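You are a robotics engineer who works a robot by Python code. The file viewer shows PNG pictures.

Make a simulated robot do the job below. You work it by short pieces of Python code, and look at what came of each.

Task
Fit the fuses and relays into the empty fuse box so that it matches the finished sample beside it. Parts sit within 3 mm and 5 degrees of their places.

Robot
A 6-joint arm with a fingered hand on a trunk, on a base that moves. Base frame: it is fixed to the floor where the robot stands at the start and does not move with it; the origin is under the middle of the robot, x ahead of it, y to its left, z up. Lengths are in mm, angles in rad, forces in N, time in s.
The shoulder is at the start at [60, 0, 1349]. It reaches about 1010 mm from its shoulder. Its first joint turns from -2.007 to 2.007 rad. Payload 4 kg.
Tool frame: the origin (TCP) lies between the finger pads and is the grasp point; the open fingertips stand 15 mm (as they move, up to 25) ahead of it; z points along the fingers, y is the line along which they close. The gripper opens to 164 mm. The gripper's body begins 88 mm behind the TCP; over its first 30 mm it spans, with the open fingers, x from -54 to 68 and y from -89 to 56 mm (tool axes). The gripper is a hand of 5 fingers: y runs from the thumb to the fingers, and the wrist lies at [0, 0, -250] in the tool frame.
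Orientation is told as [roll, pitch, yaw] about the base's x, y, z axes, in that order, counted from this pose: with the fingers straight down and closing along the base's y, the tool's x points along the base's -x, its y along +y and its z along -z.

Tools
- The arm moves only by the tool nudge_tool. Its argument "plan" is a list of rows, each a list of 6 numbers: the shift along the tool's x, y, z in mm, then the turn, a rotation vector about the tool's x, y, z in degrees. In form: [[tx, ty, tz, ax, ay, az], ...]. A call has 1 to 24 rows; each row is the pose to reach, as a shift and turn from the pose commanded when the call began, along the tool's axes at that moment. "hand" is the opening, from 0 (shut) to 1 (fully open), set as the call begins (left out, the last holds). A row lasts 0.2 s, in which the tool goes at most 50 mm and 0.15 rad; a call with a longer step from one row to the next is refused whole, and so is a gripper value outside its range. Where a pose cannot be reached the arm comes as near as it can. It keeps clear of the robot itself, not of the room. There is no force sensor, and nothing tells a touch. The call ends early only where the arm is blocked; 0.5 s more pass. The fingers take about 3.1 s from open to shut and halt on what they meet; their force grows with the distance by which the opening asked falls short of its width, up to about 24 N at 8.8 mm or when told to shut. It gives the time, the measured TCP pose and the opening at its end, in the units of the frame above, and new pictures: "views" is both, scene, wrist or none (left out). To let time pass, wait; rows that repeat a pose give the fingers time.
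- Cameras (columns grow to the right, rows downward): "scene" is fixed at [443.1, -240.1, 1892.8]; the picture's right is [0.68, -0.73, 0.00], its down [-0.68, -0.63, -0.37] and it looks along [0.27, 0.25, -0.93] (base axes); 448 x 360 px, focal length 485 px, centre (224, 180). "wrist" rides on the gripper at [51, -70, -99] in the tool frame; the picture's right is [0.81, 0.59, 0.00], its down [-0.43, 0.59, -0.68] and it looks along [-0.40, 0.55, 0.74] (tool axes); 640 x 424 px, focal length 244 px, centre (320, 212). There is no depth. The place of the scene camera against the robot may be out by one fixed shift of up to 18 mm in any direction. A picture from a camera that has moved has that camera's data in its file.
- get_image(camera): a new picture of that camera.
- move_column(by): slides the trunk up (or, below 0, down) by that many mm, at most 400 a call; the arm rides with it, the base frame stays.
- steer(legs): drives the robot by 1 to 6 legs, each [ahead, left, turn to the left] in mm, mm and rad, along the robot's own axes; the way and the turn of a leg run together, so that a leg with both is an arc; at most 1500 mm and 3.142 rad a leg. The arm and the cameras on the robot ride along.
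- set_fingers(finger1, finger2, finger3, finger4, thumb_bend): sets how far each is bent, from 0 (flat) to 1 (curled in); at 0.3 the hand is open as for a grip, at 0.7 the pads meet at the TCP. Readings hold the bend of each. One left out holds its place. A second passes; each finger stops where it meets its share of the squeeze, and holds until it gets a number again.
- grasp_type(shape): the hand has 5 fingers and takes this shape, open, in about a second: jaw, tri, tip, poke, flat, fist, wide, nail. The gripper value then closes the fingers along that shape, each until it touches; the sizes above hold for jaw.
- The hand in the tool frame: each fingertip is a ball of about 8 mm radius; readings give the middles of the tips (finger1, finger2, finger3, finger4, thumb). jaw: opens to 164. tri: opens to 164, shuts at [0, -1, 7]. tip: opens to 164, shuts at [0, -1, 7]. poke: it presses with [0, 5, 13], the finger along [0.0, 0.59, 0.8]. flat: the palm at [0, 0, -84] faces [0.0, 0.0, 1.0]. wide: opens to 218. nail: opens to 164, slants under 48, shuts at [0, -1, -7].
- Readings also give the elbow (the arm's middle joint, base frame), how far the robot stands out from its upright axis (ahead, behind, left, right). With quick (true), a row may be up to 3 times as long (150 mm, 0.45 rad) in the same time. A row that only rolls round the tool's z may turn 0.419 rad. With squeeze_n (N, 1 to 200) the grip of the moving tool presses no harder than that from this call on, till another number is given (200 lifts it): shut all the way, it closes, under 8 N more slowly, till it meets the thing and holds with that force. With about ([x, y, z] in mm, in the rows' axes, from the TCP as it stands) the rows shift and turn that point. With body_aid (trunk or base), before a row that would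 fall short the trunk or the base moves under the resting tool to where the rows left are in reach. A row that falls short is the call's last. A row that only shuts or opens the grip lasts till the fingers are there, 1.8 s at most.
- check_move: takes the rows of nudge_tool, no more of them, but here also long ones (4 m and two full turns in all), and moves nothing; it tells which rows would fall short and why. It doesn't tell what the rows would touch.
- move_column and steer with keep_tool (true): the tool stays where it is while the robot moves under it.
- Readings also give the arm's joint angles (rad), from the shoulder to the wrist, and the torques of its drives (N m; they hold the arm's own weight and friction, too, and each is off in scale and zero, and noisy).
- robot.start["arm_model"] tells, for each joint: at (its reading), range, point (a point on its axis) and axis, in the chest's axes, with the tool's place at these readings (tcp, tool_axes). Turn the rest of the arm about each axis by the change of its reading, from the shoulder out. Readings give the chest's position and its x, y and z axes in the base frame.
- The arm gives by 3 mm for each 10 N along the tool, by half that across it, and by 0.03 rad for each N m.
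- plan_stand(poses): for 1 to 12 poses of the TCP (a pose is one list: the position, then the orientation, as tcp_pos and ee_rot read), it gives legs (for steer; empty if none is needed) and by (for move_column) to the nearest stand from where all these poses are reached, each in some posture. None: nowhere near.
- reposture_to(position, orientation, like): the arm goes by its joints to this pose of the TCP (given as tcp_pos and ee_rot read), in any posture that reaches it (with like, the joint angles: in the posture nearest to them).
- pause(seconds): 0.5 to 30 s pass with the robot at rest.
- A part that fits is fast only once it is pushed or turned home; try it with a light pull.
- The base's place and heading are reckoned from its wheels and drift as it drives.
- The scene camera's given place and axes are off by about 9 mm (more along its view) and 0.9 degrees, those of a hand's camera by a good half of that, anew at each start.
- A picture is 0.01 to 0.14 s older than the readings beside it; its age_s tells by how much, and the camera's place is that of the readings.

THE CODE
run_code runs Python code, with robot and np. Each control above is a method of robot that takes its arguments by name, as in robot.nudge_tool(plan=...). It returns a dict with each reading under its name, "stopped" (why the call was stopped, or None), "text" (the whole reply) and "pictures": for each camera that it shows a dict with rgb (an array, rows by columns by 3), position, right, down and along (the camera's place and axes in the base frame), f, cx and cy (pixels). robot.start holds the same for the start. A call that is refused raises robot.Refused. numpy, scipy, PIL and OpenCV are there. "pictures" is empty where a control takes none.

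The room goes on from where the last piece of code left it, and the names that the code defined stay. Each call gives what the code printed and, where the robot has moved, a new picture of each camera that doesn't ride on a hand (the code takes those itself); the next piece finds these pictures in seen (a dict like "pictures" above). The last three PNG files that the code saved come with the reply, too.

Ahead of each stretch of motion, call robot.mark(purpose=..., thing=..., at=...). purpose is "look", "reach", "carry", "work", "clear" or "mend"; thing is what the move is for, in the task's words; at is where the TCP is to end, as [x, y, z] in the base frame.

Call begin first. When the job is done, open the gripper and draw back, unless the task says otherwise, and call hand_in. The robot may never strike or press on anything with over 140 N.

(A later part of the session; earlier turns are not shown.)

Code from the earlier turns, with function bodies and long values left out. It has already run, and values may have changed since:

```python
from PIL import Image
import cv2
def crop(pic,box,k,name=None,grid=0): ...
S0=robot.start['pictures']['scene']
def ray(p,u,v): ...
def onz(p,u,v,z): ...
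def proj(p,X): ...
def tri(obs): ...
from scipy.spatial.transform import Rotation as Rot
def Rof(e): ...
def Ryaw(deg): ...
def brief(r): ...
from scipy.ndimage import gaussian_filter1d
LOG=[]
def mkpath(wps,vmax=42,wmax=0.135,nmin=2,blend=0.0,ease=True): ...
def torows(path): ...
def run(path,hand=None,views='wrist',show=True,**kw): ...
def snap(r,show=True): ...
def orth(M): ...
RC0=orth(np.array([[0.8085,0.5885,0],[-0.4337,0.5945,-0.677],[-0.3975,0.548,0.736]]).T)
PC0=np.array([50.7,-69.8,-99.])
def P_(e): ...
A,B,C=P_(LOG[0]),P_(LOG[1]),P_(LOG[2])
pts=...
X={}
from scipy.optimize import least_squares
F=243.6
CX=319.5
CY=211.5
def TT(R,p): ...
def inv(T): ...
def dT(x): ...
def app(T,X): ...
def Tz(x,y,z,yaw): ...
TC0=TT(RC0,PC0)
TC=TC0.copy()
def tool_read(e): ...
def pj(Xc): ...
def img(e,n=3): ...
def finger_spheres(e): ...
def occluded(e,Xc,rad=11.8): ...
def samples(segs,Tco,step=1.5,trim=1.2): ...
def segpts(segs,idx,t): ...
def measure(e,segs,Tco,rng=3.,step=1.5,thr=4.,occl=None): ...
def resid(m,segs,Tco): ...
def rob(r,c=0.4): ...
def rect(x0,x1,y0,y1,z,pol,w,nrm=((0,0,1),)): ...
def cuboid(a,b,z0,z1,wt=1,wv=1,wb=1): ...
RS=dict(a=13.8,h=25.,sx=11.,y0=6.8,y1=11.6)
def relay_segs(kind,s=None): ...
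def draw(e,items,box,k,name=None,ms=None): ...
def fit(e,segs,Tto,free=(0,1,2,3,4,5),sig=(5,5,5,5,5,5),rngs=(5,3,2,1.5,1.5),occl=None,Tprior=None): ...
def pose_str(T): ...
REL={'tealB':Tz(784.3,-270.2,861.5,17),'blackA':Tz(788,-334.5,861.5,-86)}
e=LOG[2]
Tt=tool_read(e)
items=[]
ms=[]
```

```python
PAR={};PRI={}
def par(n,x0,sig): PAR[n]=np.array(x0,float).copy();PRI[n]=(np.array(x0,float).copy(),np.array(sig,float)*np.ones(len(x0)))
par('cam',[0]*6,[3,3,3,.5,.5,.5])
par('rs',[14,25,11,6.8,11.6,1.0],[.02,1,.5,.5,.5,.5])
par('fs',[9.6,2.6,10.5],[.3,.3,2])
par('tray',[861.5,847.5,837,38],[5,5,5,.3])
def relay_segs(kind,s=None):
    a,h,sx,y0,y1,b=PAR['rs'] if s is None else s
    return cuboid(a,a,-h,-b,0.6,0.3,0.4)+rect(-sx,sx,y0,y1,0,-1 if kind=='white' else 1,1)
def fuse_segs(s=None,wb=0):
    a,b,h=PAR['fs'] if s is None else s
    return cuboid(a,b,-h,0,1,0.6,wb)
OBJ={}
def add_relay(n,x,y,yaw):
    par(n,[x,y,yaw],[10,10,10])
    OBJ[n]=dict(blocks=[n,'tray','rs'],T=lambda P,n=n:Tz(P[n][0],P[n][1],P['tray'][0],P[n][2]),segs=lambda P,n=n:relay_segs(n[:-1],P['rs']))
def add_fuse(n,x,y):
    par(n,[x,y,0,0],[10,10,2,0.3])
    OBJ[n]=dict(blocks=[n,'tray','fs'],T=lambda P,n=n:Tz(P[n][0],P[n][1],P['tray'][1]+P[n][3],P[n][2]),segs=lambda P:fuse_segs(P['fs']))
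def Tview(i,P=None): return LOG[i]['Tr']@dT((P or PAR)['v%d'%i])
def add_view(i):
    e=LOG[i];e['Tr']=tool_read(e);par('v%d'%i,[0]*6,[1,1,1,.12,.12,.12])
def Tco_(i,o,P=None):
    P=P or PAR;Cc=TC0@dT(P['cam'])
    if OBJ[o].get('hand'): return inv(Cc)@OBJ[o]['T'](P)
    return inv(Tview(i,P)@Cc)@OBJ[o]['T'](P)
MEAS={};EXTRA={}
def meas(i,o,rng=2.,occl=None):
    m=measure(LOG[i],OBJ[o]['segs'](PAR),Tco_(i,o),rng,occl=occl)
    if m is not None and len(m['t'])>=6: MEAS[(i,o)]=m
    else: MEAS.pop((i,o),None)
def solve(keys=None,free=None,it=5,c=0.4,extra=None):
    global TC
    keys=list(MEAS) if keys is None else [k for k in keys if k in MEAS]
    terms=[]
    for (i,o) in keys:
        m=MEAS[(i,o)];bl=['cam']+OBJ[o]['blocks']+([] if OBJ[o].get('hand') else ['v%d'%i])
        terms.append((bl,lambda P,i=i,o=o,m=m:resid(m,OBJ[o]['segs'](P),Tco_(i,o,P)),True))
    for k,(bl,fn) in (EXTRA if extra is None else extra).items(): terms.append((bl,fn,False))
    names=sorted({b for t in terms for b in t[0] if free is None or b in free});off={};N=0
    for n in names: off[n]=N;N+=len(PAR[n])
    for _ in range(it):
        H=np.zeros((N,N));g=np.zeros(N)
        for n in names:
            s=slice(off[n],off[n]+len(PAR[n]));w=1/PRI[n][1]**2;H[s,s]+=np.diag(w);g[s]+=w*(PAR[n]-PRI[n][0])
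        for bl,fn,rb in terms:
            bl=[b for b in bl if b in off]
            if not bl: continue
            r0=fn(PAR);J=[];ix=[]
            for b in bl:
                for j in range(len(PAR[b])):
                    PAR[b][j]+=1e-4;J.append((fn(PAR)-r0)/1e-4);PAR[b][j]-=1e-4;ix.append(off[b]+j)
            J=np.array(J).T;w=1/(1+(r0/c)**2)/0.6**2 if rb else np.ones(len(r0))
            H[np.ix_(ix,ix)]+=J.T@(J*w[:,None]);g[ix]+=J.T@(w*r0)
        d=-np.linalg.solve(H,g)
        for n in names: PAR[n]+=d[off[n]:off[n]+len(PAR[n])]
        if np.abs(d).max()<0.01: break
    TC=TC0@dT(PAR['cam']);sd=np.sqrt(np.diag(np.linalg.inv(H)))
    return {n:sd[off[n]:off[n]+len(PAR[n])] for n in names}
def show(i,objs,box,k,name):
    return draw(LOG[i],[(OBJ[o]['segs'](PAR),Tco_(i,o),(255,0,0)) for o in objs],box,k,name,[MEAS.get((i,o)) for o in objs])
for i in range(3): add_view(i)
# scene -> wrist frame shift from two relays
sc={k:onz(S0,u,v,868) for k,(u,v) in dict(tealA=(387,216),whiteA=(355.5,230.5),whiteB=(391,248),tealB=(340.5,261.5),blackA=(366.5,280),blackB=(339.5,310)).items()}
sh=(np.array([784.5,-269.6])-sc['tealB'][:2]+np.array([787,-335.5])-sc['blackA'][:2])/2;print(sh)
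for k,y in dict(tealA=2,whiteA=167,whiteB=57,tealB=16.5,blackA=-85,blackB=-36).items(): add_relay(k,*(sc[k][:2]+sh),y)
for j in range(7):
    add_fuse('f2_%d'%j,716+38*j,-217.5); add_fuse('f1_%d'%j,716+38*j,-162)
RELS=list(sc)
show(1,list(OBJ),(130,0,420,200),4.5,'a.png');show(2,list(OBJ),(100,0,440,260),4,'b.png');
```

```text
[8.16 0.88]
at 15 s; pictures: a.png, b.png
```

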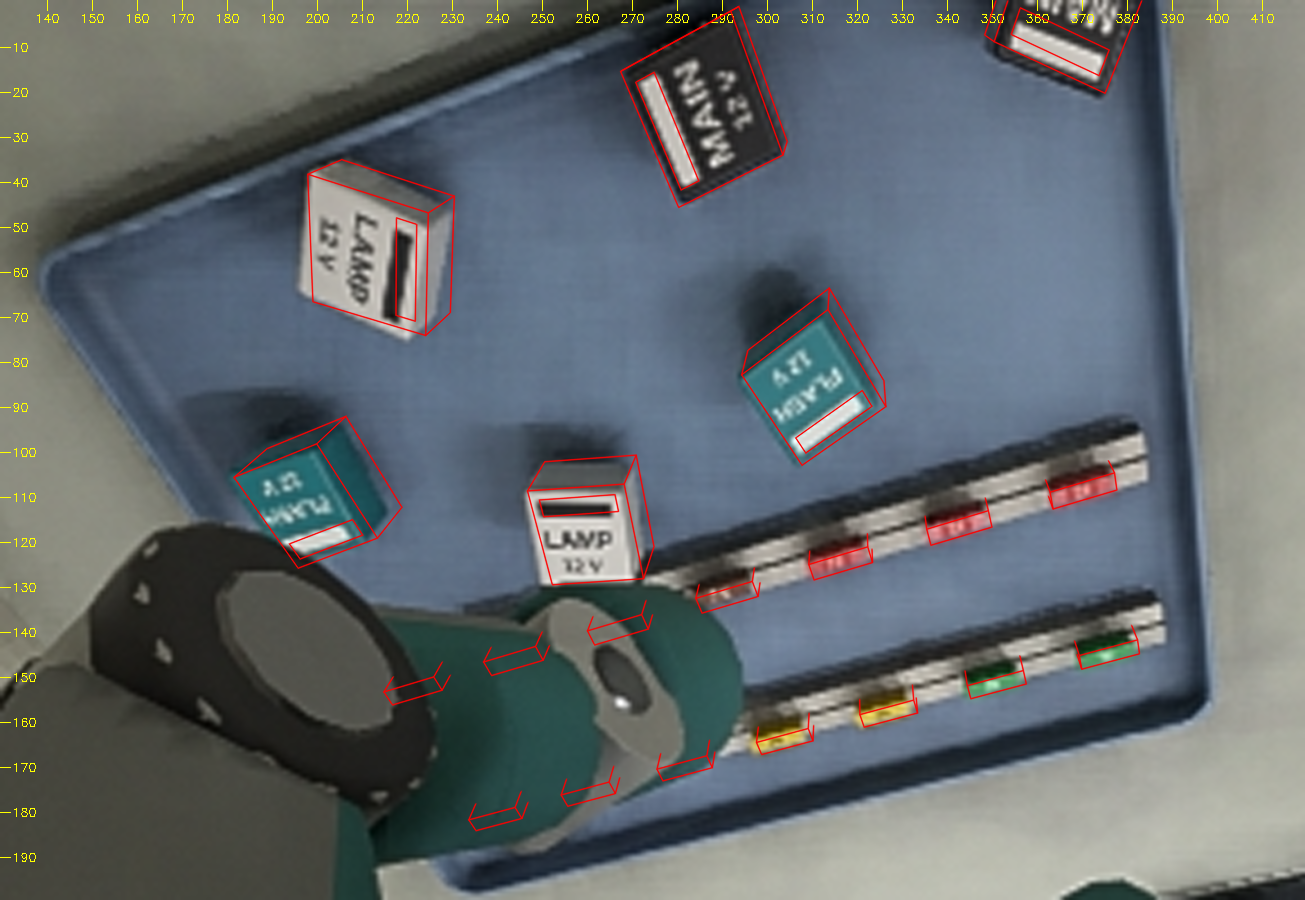

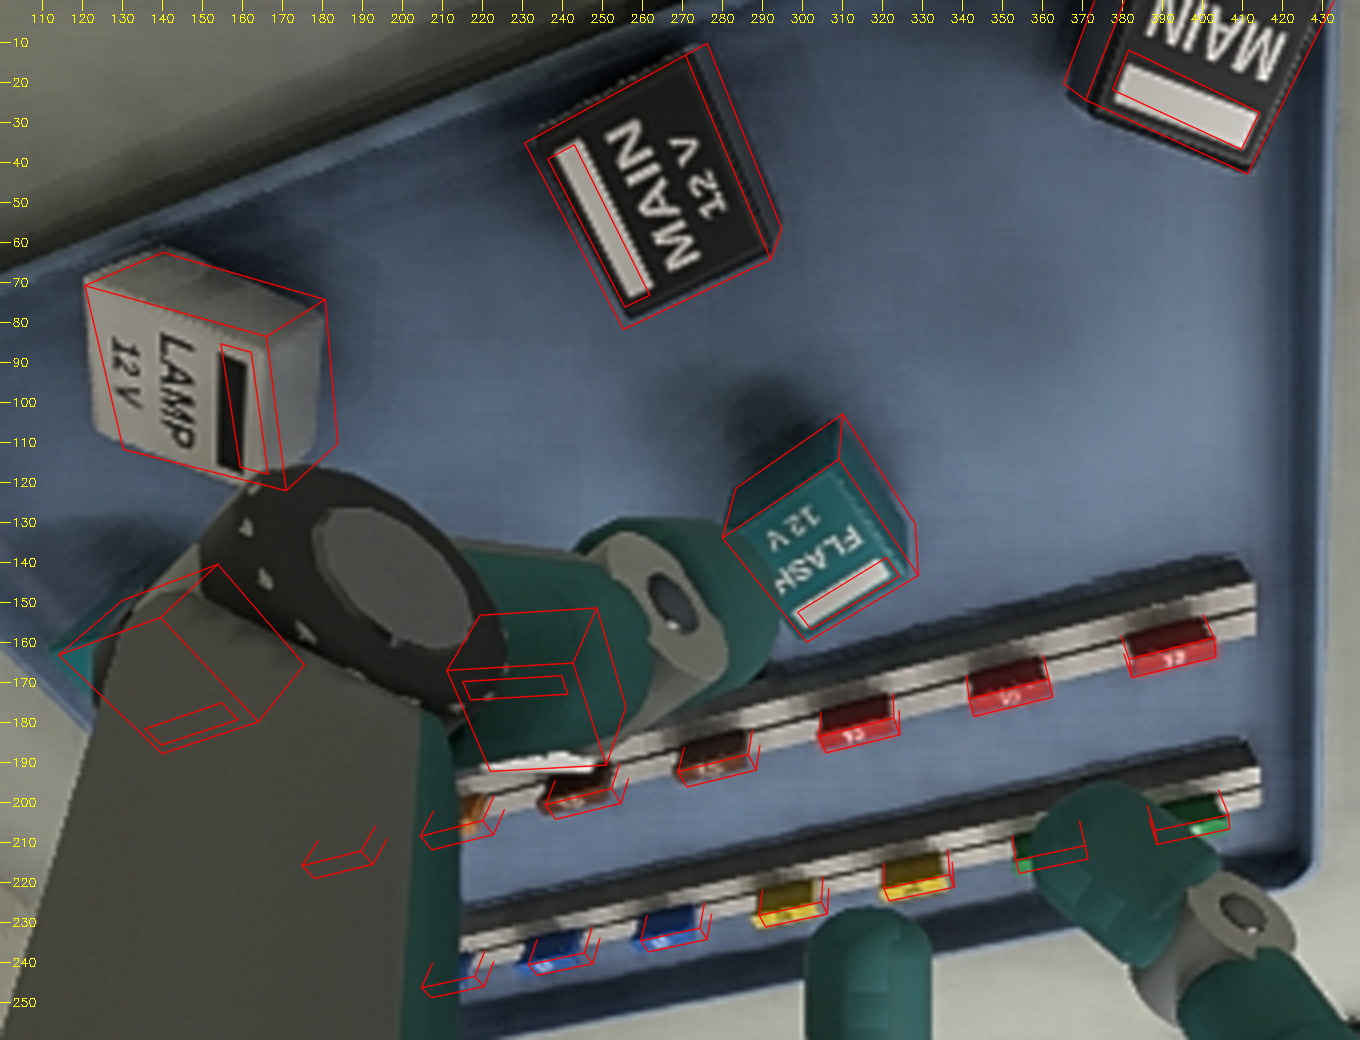

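```python
import time
def finger_spheres(e):
    S=[]
    for k,t in enumerate(e['r']['fingertips']):
        t=np.array(t);r=np.linalg.norm(t[:2]);ang=np.radians([-18,54,126,198,-90][k]);u=np.array([np.cos(ang),np.sin(ang),0])
        if k in(0,3): pl=[t,u*48+[0,0,-90]]
        else: pl=[t+u*1.5,t+u*3+[0,0,-12],u*(r*0.55+35)+[0,0,-32],u*50+[0,0,-90]]
        for a,b in zip(pl[:-1],pl[1:]):
            for s in np.linspace(0,1,8): S.append(a+(b-a)*s)
    return np.array(S)
def maskview(e,name):
    v,u=np.mgrid[0:424:2,0:640:2];Xc=np.stack([(u-CX)/F,(v-CY)/F,np.ones_like(u)],-1).reshape(-1,3)*400
    m=occluded(e,Xc).reshape(u.shape);m=cv2.resize(m.astype(np.uint8),(1280,848),interpolation=cv2.INTER_NEAREST)
    a=crop(e['pic'],(0,0,640,424),2);a[cv2.Canny(m*255,50,100)>0]=(255,0,0);Image.fromarray(a).save(name)
maskview(LOG[2],'c.png')
PAR['whiteB'][2]=62
t0=time.time()
for rg in (4,3,2,1.5):
    for i in range(3):
        for o in OBJ: meas(i,o,rg if o in RELS else min(rg,2))
    sd=solve(c=max(0.4,rg/4),it=3)
print(time.time()-t0)
for n in sd: print(n,PAR[n],sd[n])
show(1,list(OBJ),(130,0,420,200),4.5,'a.png');show(2,list(OBJ),(100,0,440,260),4,'b.png');
```

```text
3.6093108654022217
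blackA [ 787.33 -334.72  -84.56] [2.03 2.02 0.48]
blackB [ 701.05 -329.49  -32.71] [2.03 2.08 0.48]
cam [ 0.3   0.35 -1.02  0.03  0.24  0.1 ] [2.1  2.21 2.22 0.21 0.29 0.31]
f1_0 [ 715.41 -161.02   -0.1     0.04] [2.2  2.16 1.44 0.29]
f1_1 [ 753.82 -161.61   -0.11   -0.01] [2.21 2.11 1.56 0.3 ]
f1_2 [ 792.22 -161.78   -0.11    0.01] [2.19 2.12 1.58 0.29]
f1_3 [ 830.96 -162.25    0.3    -0.  ] [2.21 2.16 1.52 0.29]
f1_4 [ 868.59 -162.77   -0.28    0.  ] [2.28 2.24 1.59 0.3 ]
f2_0 [ 714.61 -217.14   -0.64    0.02] [2.07 2.08 1.02 0.28]
f2_1 [ 753.05 -217.64   -0.29   -0.01] [2.06 2.05 1.07 0.28]
f2_2 [ 791.33 -218.05    0.05   -0.03] [2.06 2.05 1.2  0.29]
f2_3 [ 829.83 -218.6    -0.11   -0.01] [2.1  2.08 1.48 0.29]
fs [ 9.45  2.48 10.5 ] [0.1  0.05 2.  ]
rs [13.99 25.22 10.85  6.71 11.36  1.11] [0.02 0.33 0.07 0.05 0.06 0.14]
tealA [ 936.45 -282.75   -2.4 ] [2.09 2.31 0.9 ]
tealB [ 783.85 -269.19   16.98] [2.   2.03 0.6 ]
tray [858.86 847.46 837.    38.  ] [2.35 2.44 5.   0.3 ]
v0 [ 0.84  0.07 -1.15  0.01 -0.02  0.05] [0.65 0.69 0.64 0.1  0.1  0.08]
v1 [ 0.03 -0.38 -0.65  0.04 -0.06 -0.03] [0.67 0.67 0.62 0.1  0.1  0.08]
v2 [-0.81  0.29  1.7  -0.05  0.09 -0.03] [0.66 0.68 0.64 0.1  0.1  0.07]
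whiteA [ 861.44 -250.89  162.53] [2.04 2.11 0.92]
whiteB [ 882.23 -332.35   48.22] [2.06 2.15 0.51]
at 15 s; pictures: c.png, a.png, b.png
```

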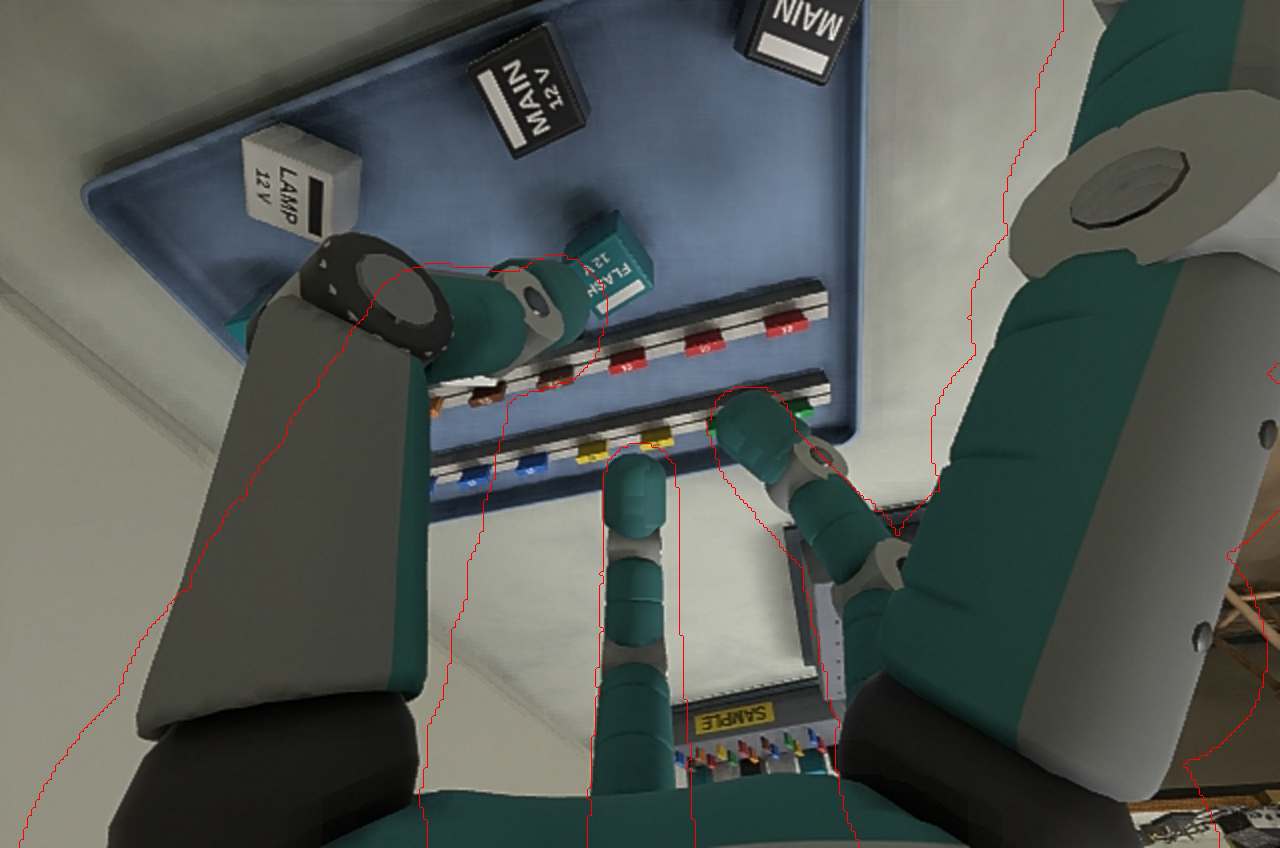

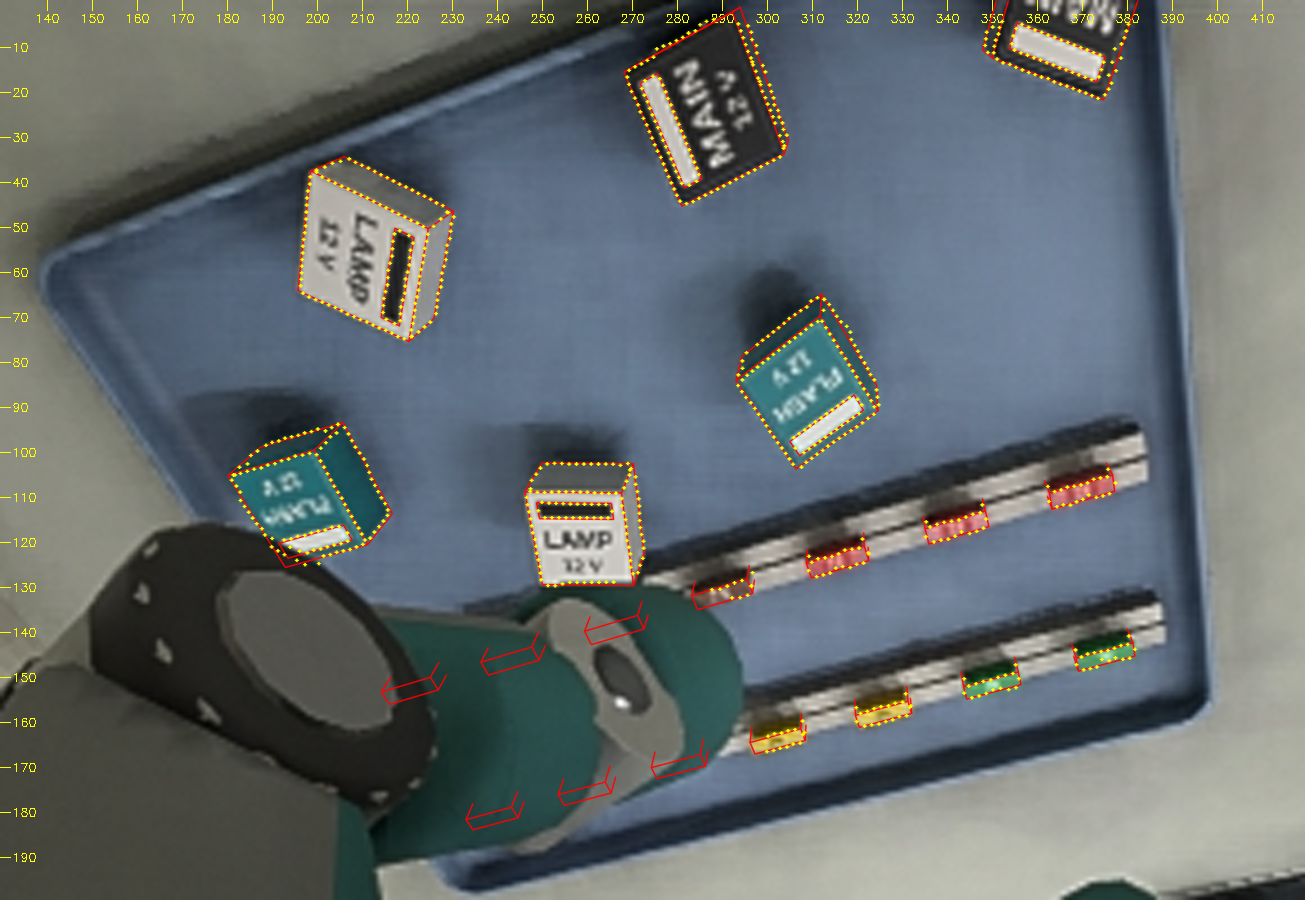

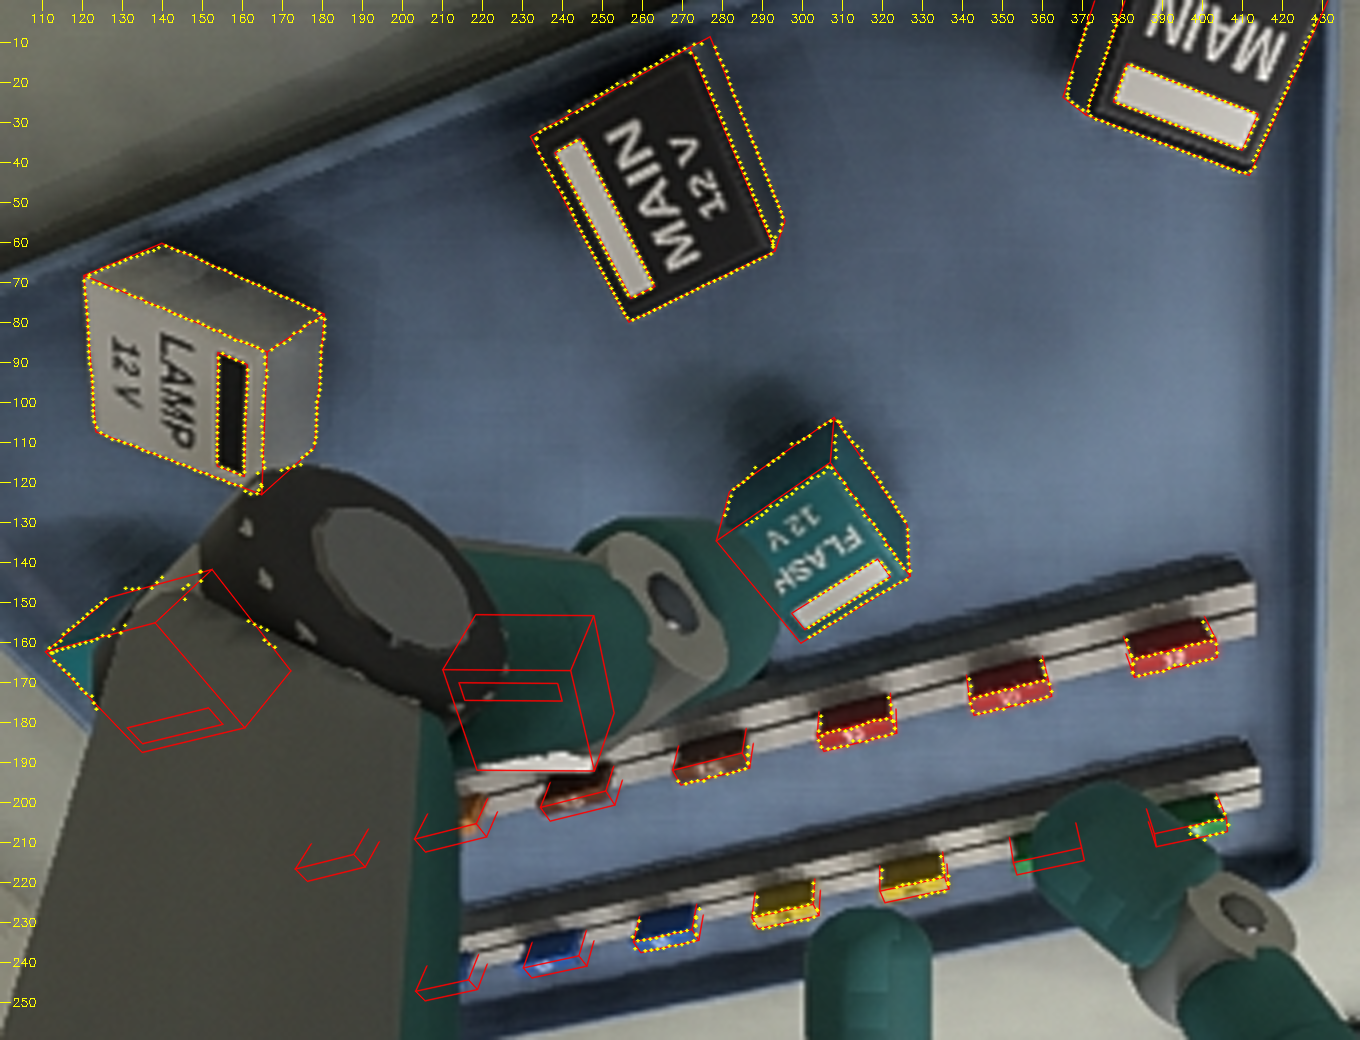

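```python
def finger_spheres(e):
    S=[]
    for k,t in enumerate(e['r']['fingertips']):
        t=np.array(t);r=np.linalg.norm(t[:2]);ang=np.radians([-18,54,126,198,-90][k]);u=np.array([np.cos(ang),np.sin(ang),0])
        if k in(0,3): pl=[t+u*3,u*52+[0,0,-90]]
        else: pl=[t+u*2+[0,0,1],t+u*6+[0,0,-7],u*(r*0.55+41)+[0,0,-27],u*54+[0,0,-90]]
        for a,b in zip(pl[:-1],pl[1:]):
            for s in np.linspace(0,1,8): S.append(a+(b-a)*s)
    return np.array(S)
PRI['rs'][1][0]=0.3
robot.mark(purpose='reach',thing='teal relay',at=[936,-283,857])
e=run(mkpath([([936.5,-283,898],-2.4)]))
i=e['i'];add_view(i)
maskview(e,'a.png')
show(i,list(OBJ),(200,0,640,300),3,'b.png');
```

```text
#3 cmd [ 936.5 -283.   898. ]
t 16.7 stop None tcp [935.1, -282.2, 898.2] rot [0.007, 0.0, -0.036] w 49.6
  tips [[112.6, -36.0, -11.3], [18.5, 26.4, 6.0], [-19.2, 26.5, 5.4], [-112.7, -36.0, -10.8], [0.6, -32.8, 5.0]] bend [0.0, 0.58, 0.58, 0.0, 0.58]
  q [0.201, 1.162, 0.0, 0.916, 0.009, 1.063, -1.738] tau [0.64, -28.03, -2.13, -10.01, 0.04, -0.04, 0.0] chest [177.2, -142.0, 1208.6] base [173.7, -143.3, 0.002]
at 17 s; pictures: scene, a.png, b.png
```

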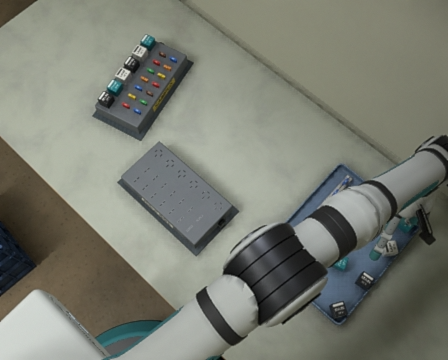

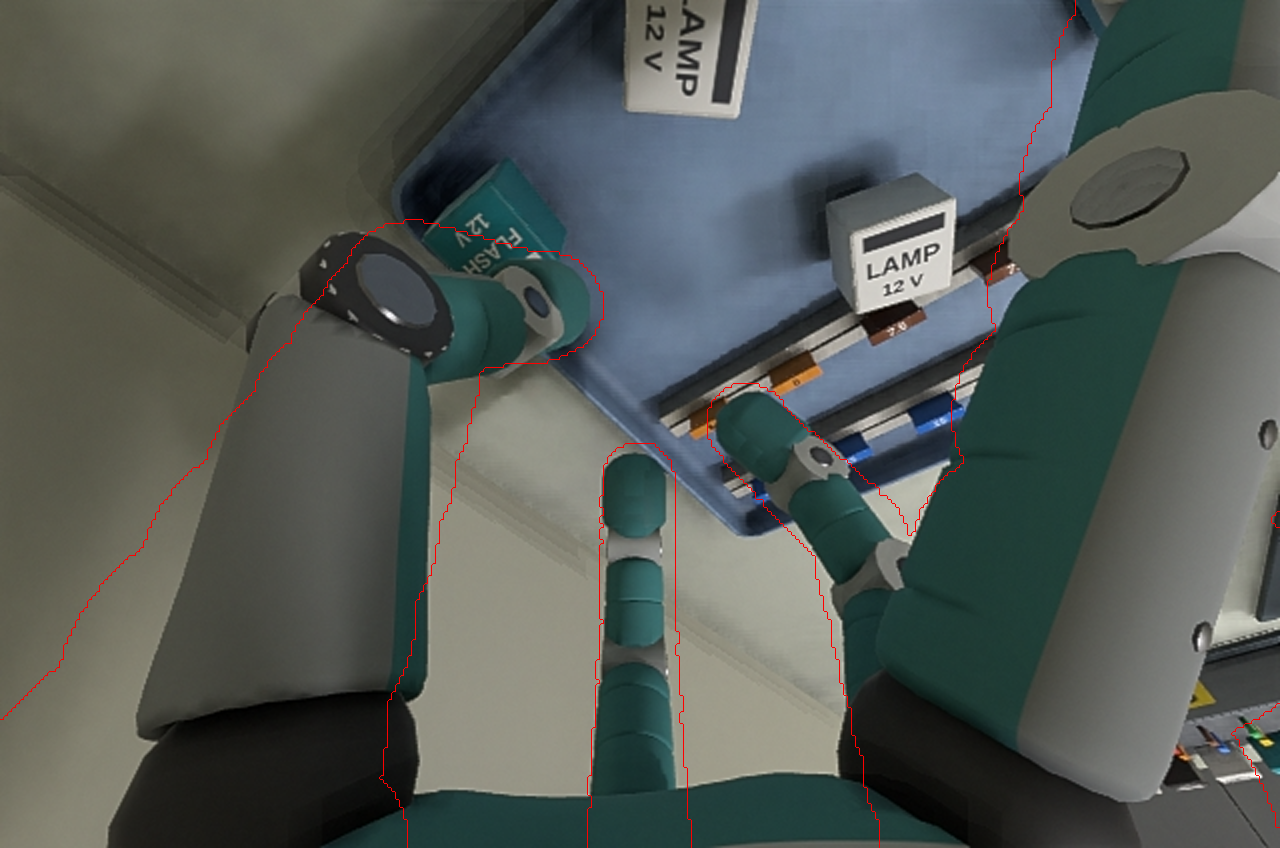

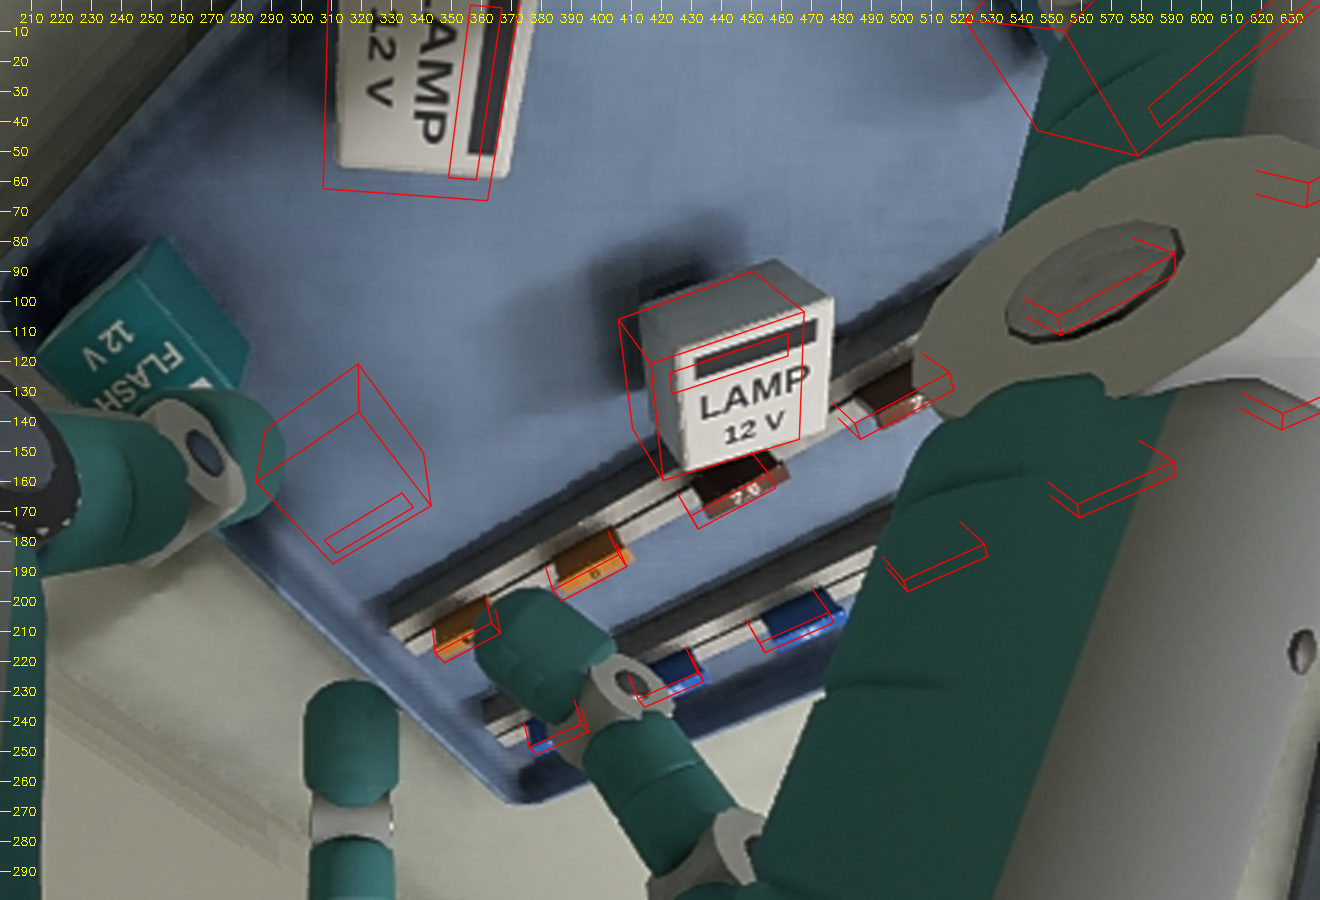

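```python
p3=P_(LOG[3])
for n,(u,v) in dict(top_near=(250,96),top_left=(212,118),top_right=(271,130),bot_near=(254,79),bot_r=(283,116)).items(): print(n,onz(p3,u,v,860 if n[0]=='t' else 835))
print('tray corner',onz(p3,195,98,838),onz(p3,372,268,838),onz(P_(LOG[2]),40,95,838))
crop(LOG[3]['pic'],(180,50,320,200),8,'a.png',10)
crop(seen['scene'],(330,170,448,300),9,'b.png',10)
print(LOG[3]['pic']['age_s'],LOG[3]['r']['text'])
```

```text
top_near [ 936.8  -338.74  860.  ]
top_left [ 962.97 -344.21  860.  ]
top_right [ 941.73 -318.39  860.  ]
bot_near [ 937.5  -341.65  835.  ]
bot_r [ 939.37 -314.5   835.  ]
tray corner [ 973.66 -357.36  838.  ] [ 979.98 -125.64  838.  ] [ 976.56 -356.42  838.  ]
0.037 time: 16.7
tcp_pos: [935.1, -282.2, 898.2]
ee_rot: [0.007, 0.0, -0.036]
gripper_width: 49.6
shape: tri
bend: [0.0, 0.58, 0.58, 0.0, 0.58]
fingertips: [[112.6, -36.0, -11.3], [18.5, 26.4, 6.0], [-19.2, 26.5, 5.4], [-112.7, -36.0, -10.8], [0.6, -32.8, 5.0]]
joint angles: [0.201, 1.162, 0.0, 0.916, 0.009, 1.063, -1.738]
joint torques: [0.64, -28.03, -2.13, -10.01, 0.04, -0.04, 0.0]
elbow: [566.4, -208.3, 1313.3]
joints allow a turn about the tool's z of: [4.712, -1.222]
trunk travel left (down, up): [-737.0, 253.0]
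robot x, y, heading: [173.7, -143.3, 0.002]
stands out: [884.0, 330.0, 308.0, 308.0]
chest position: [177.2, -142.0, 1208.6]
chest axes: [[1.0, 0.0, -0.0024], [0.0, 1.0, -0.0003], [0.0024, 0.0003, 1.0]]
at 17 s; pictures: a.png, b.png
```

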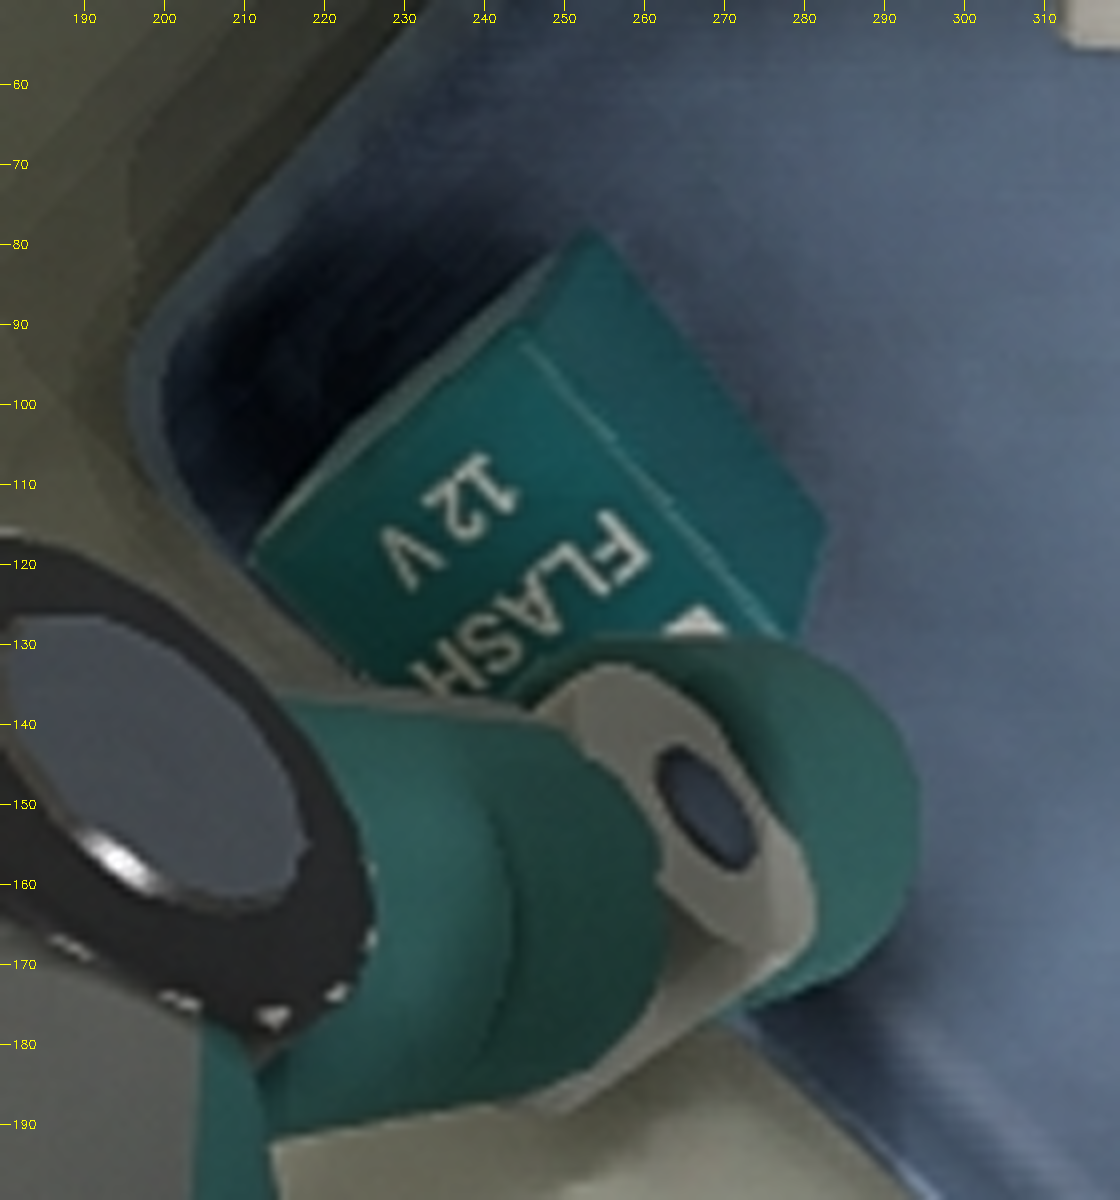

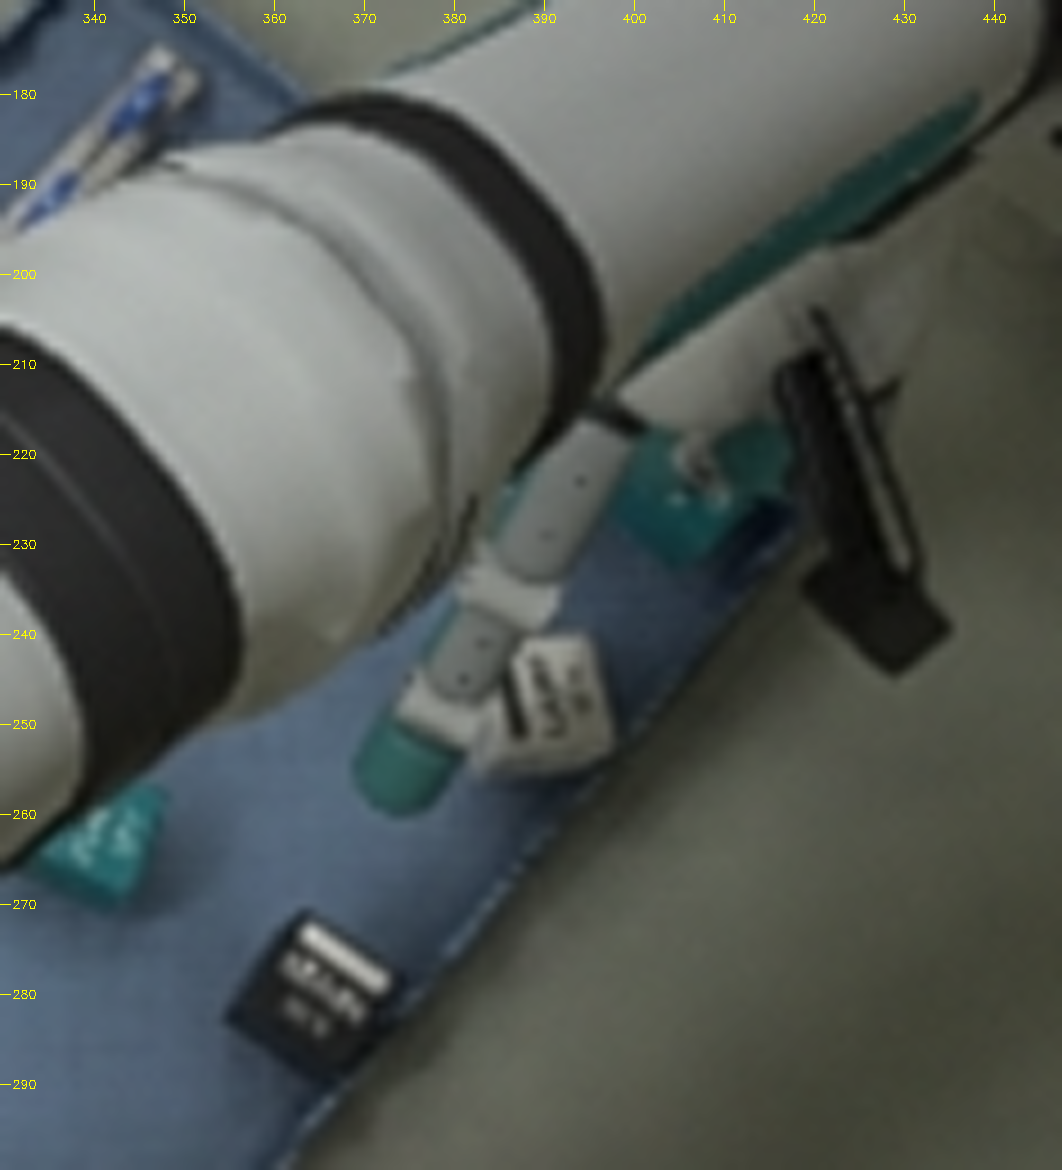

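```python
MEAS.pop((2,'tealA'),None)
add_relay('tealC',952,-331,-10)
PRI['v3'][1][:]=[3,3,3,.2,.2,.2]
def fitview(i,objs,rngs=(8,5,3,2,1.5),free=(),it=3):
    for rg in rngs:
        for o in objs: meas(i,o,rg)
        sd=solve([(i,o) for o in objs],free=['v%d'%i]+list(free),c=max(0.4,rg/4),it=it,extra={})
    return sd
PAR['v3'][:3]=[-2,3,4]
fitview(3,['whiteA','whiteB'],rngs=(8,6,4,3))
print(PAR['v3'])
ob=['whiteA','whiteB','f2_3','f2_4','f2_5','f2_6','f1_4','f1_5']
fitview(3,ob,rngs=(3,2),free=ob[2:])
for rg in (8,5,3,2,1.5):
    meas(3,'tealC',rg);solve([(3,'tealC')],free=['tealC'],c=max(.4,rg/4))
PRI['v3'][1][:]=[1,1,1,.12,.12,.12]
for k in range(2):
    for (i,o) in list(MEAS): meas(i,o,1.5)
    sd=solve()
for n in sd: print(n,PAR[n],sd[n])
show(3,[o for o in OBJ if o!='tealA'],(190,0,530,280),4,'b.png');
```

```text
[-4.35  1.63  3.55  0.12  0.13  0.15]
blackA [ 786.18 -333.62  -84.65] [1.62 1.63 0.4 ]
blackB [ 701.47 -328.27  -32.87] [1.68 1.72 0.4 ]
cam [1.04 1.15 2.29 0.29 0.09 0.19] [1.67 2.04 2.05 0.17 0.22 0.24]
f1_0 [ 716.02 -162.6    -0.05    0.02] [2.   1.97 1.44 0.29]
f1_1 [ 753.82 -163.3    -0.22   -0.01] [1.99 1.92 1.55 0.3 ]
f1_2 [ 791.56 -163.65   -0.2     0.01] [1.96 1.92 1.6  0.29]
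f1_3 [ 829.58 -164.28    0.09    0.01] [1.97 1.92 1.48 0.29]
f1_4 [ 867.48 -164.75   -0.21    0.03] [1.96 1.95 1.19 0.28]
f1_5 [ 905.67 -165.      0.31    0.  ] [2.02 2.03 1.85 0.3 ]
f2_0 [ 715.07 -217.69   -0.76    0.03] [1.85 1.83 1.01 0.28]
f2_1 [ 752.91 -218.29   -0.45    0.01] [1.82 1.79 1.06 0.28]
f2_2 [ 790.57 -218.82   -0.08   -0.01] [1.81 1.78 1.18 0.29]
f2_3 [ 828.49 -219.35   -0.42   -0.05] [1.8  1.78 1.08 0.27]
f2_4 [ 866.59 -220.     -0.25   -0.01] [1.82 1.81 0.95 0.3 ]
f2_5 [ 904.37 -220.45   -0.31   -0.01] [1.86 1.86 1.09 0.3 ]
f2_6 [ 942.39 -220.97    0.04   -0.  ] [1.97 1.95 1.88 0.3 ]
fs [ 9.25  2.46 10.5 ] [0.08 0.04 2.  ]
rs [13.73 24.76 10.66  6.67 11.2   0.84] [0.06 0.28 0.07 0.05 0.06 0.1 ]
tealA [ 932.75 -282.89   -3.07] [1.82 1.78 1.35]
tealB [ 782.92 -269.41   16.72] [1.69 1.69 0.53]
tealC [ 950.28 -329.02   -3.2 ] [1.77 1.76 0.81]
tray [861.79 849.69 837.    38.  ] [2.39 2.41 5.   0.3 ]
v0 [ 0.29  0.08 -0.58 -0.01 -0.04  0.04] [0.68 0.69 0.68 0.1  0.1  0.07]
v1 [ 0.24 -0.28 -0.01  0.01 -0.03 -0.01] [0.64 0.63 0.63 0.1  0.1  0.07]
v2 [-0.17 -0.   -0.04 -0.01  0.07 -0.03] [0.57 0.59 0.57 0.09 0.09 0.07]
v3 [-0.43  0.48  0.73  0.02  0.03  0.01] [0.81 0.83 0.72 0.1  0.11 0.1 ]
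whiteA [ 859.1  -251.62  162.24] [1.74 1.73 0.41]
whiteB [ 879.45 -331.62   48.08] [1.66 1.65 0.36]
at 17 s; pictures: b.png
```

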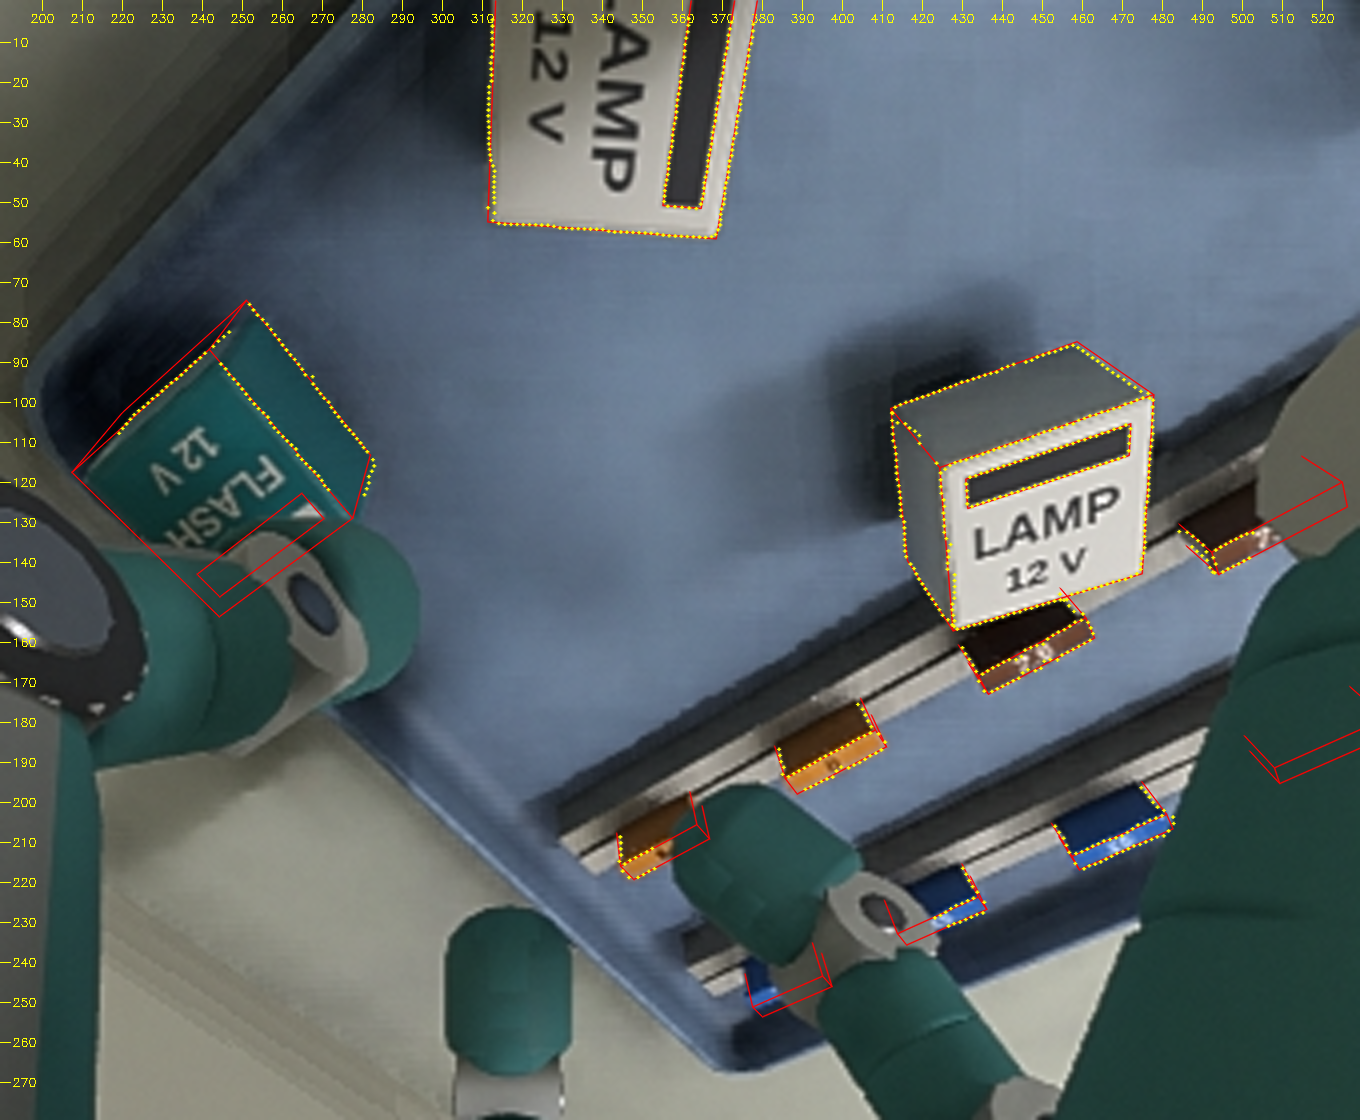

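```python
PAR['tealC'][:]=[951.3,-327,-3.1]
for rg in (2,1.5,1.5):
    meas(3,'tealC',rg);sd=solve([(3,'tealC')],free=['tealC'])
print(PAR['tealC'],sd)
par('rim',[828,-241,839,-0.8,150,114],[5,5,5,1,5,5])
def rim_segs(P):
    a,b=P['rim'][4:];c=14
    return [((-a+c,b,0),(a-c,b,0),None,0,None,1),((a,-b+c,0),(a,b-c,0),None,0,None,1),((-a,-b+c,0),(-a,b-c,0),None,0,None,1)]
OBJ['rim']=dict(blocks=['rim'],T=lambda P:Tz(*P['rim'][:4]),segs=rim_segs)
for rg in (4,3,2,1.5):
    for i in range(4): meas(i,'rim',rg)
    sd=solve([(i,'rim') for i in range(4)],free=['rim'],c=max(.4,rg/4))
print(PAR['rim'],sd)
show(3,['tealC','rim'],(190,50,480,280),4,'b.png');show(2,['rim'],(20,0,450,280),3,'a.png');
for i in range(4):
    MEAS.pop((i,'rim'),None)
    T=Tview(i);print(i,T[:3,3]-LOG[i]['p'],np.degrees(Rot.from_matrix(T[:3,:3]@LOG[i]['R'].T).as_rotvec()))
```

```text
[ 951.25 -327.65   -3.08] {'tealC': array([0.12, 0.13, 0.82])}
[ 828.08 -241.2   841.53   -0.93  147.03  114.43] {'rim': array([0.08, 3.54, 0.17, 0.03, 0.09, 3.53])}
0 [-1.46 -0.76  2.48] [ 0.21 -0.13  0.05]
1 [-0.16  0.61  1.4 ] [0.16 0.07 0.19]
2 [-1.18  1.35  2.69] [ 0.06 -0.02  0.18]
3 [-1.93  1.61  1.02] [ 0.35 -0.08  0.28]
at 17 s; pictures: b.png, a.png
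```

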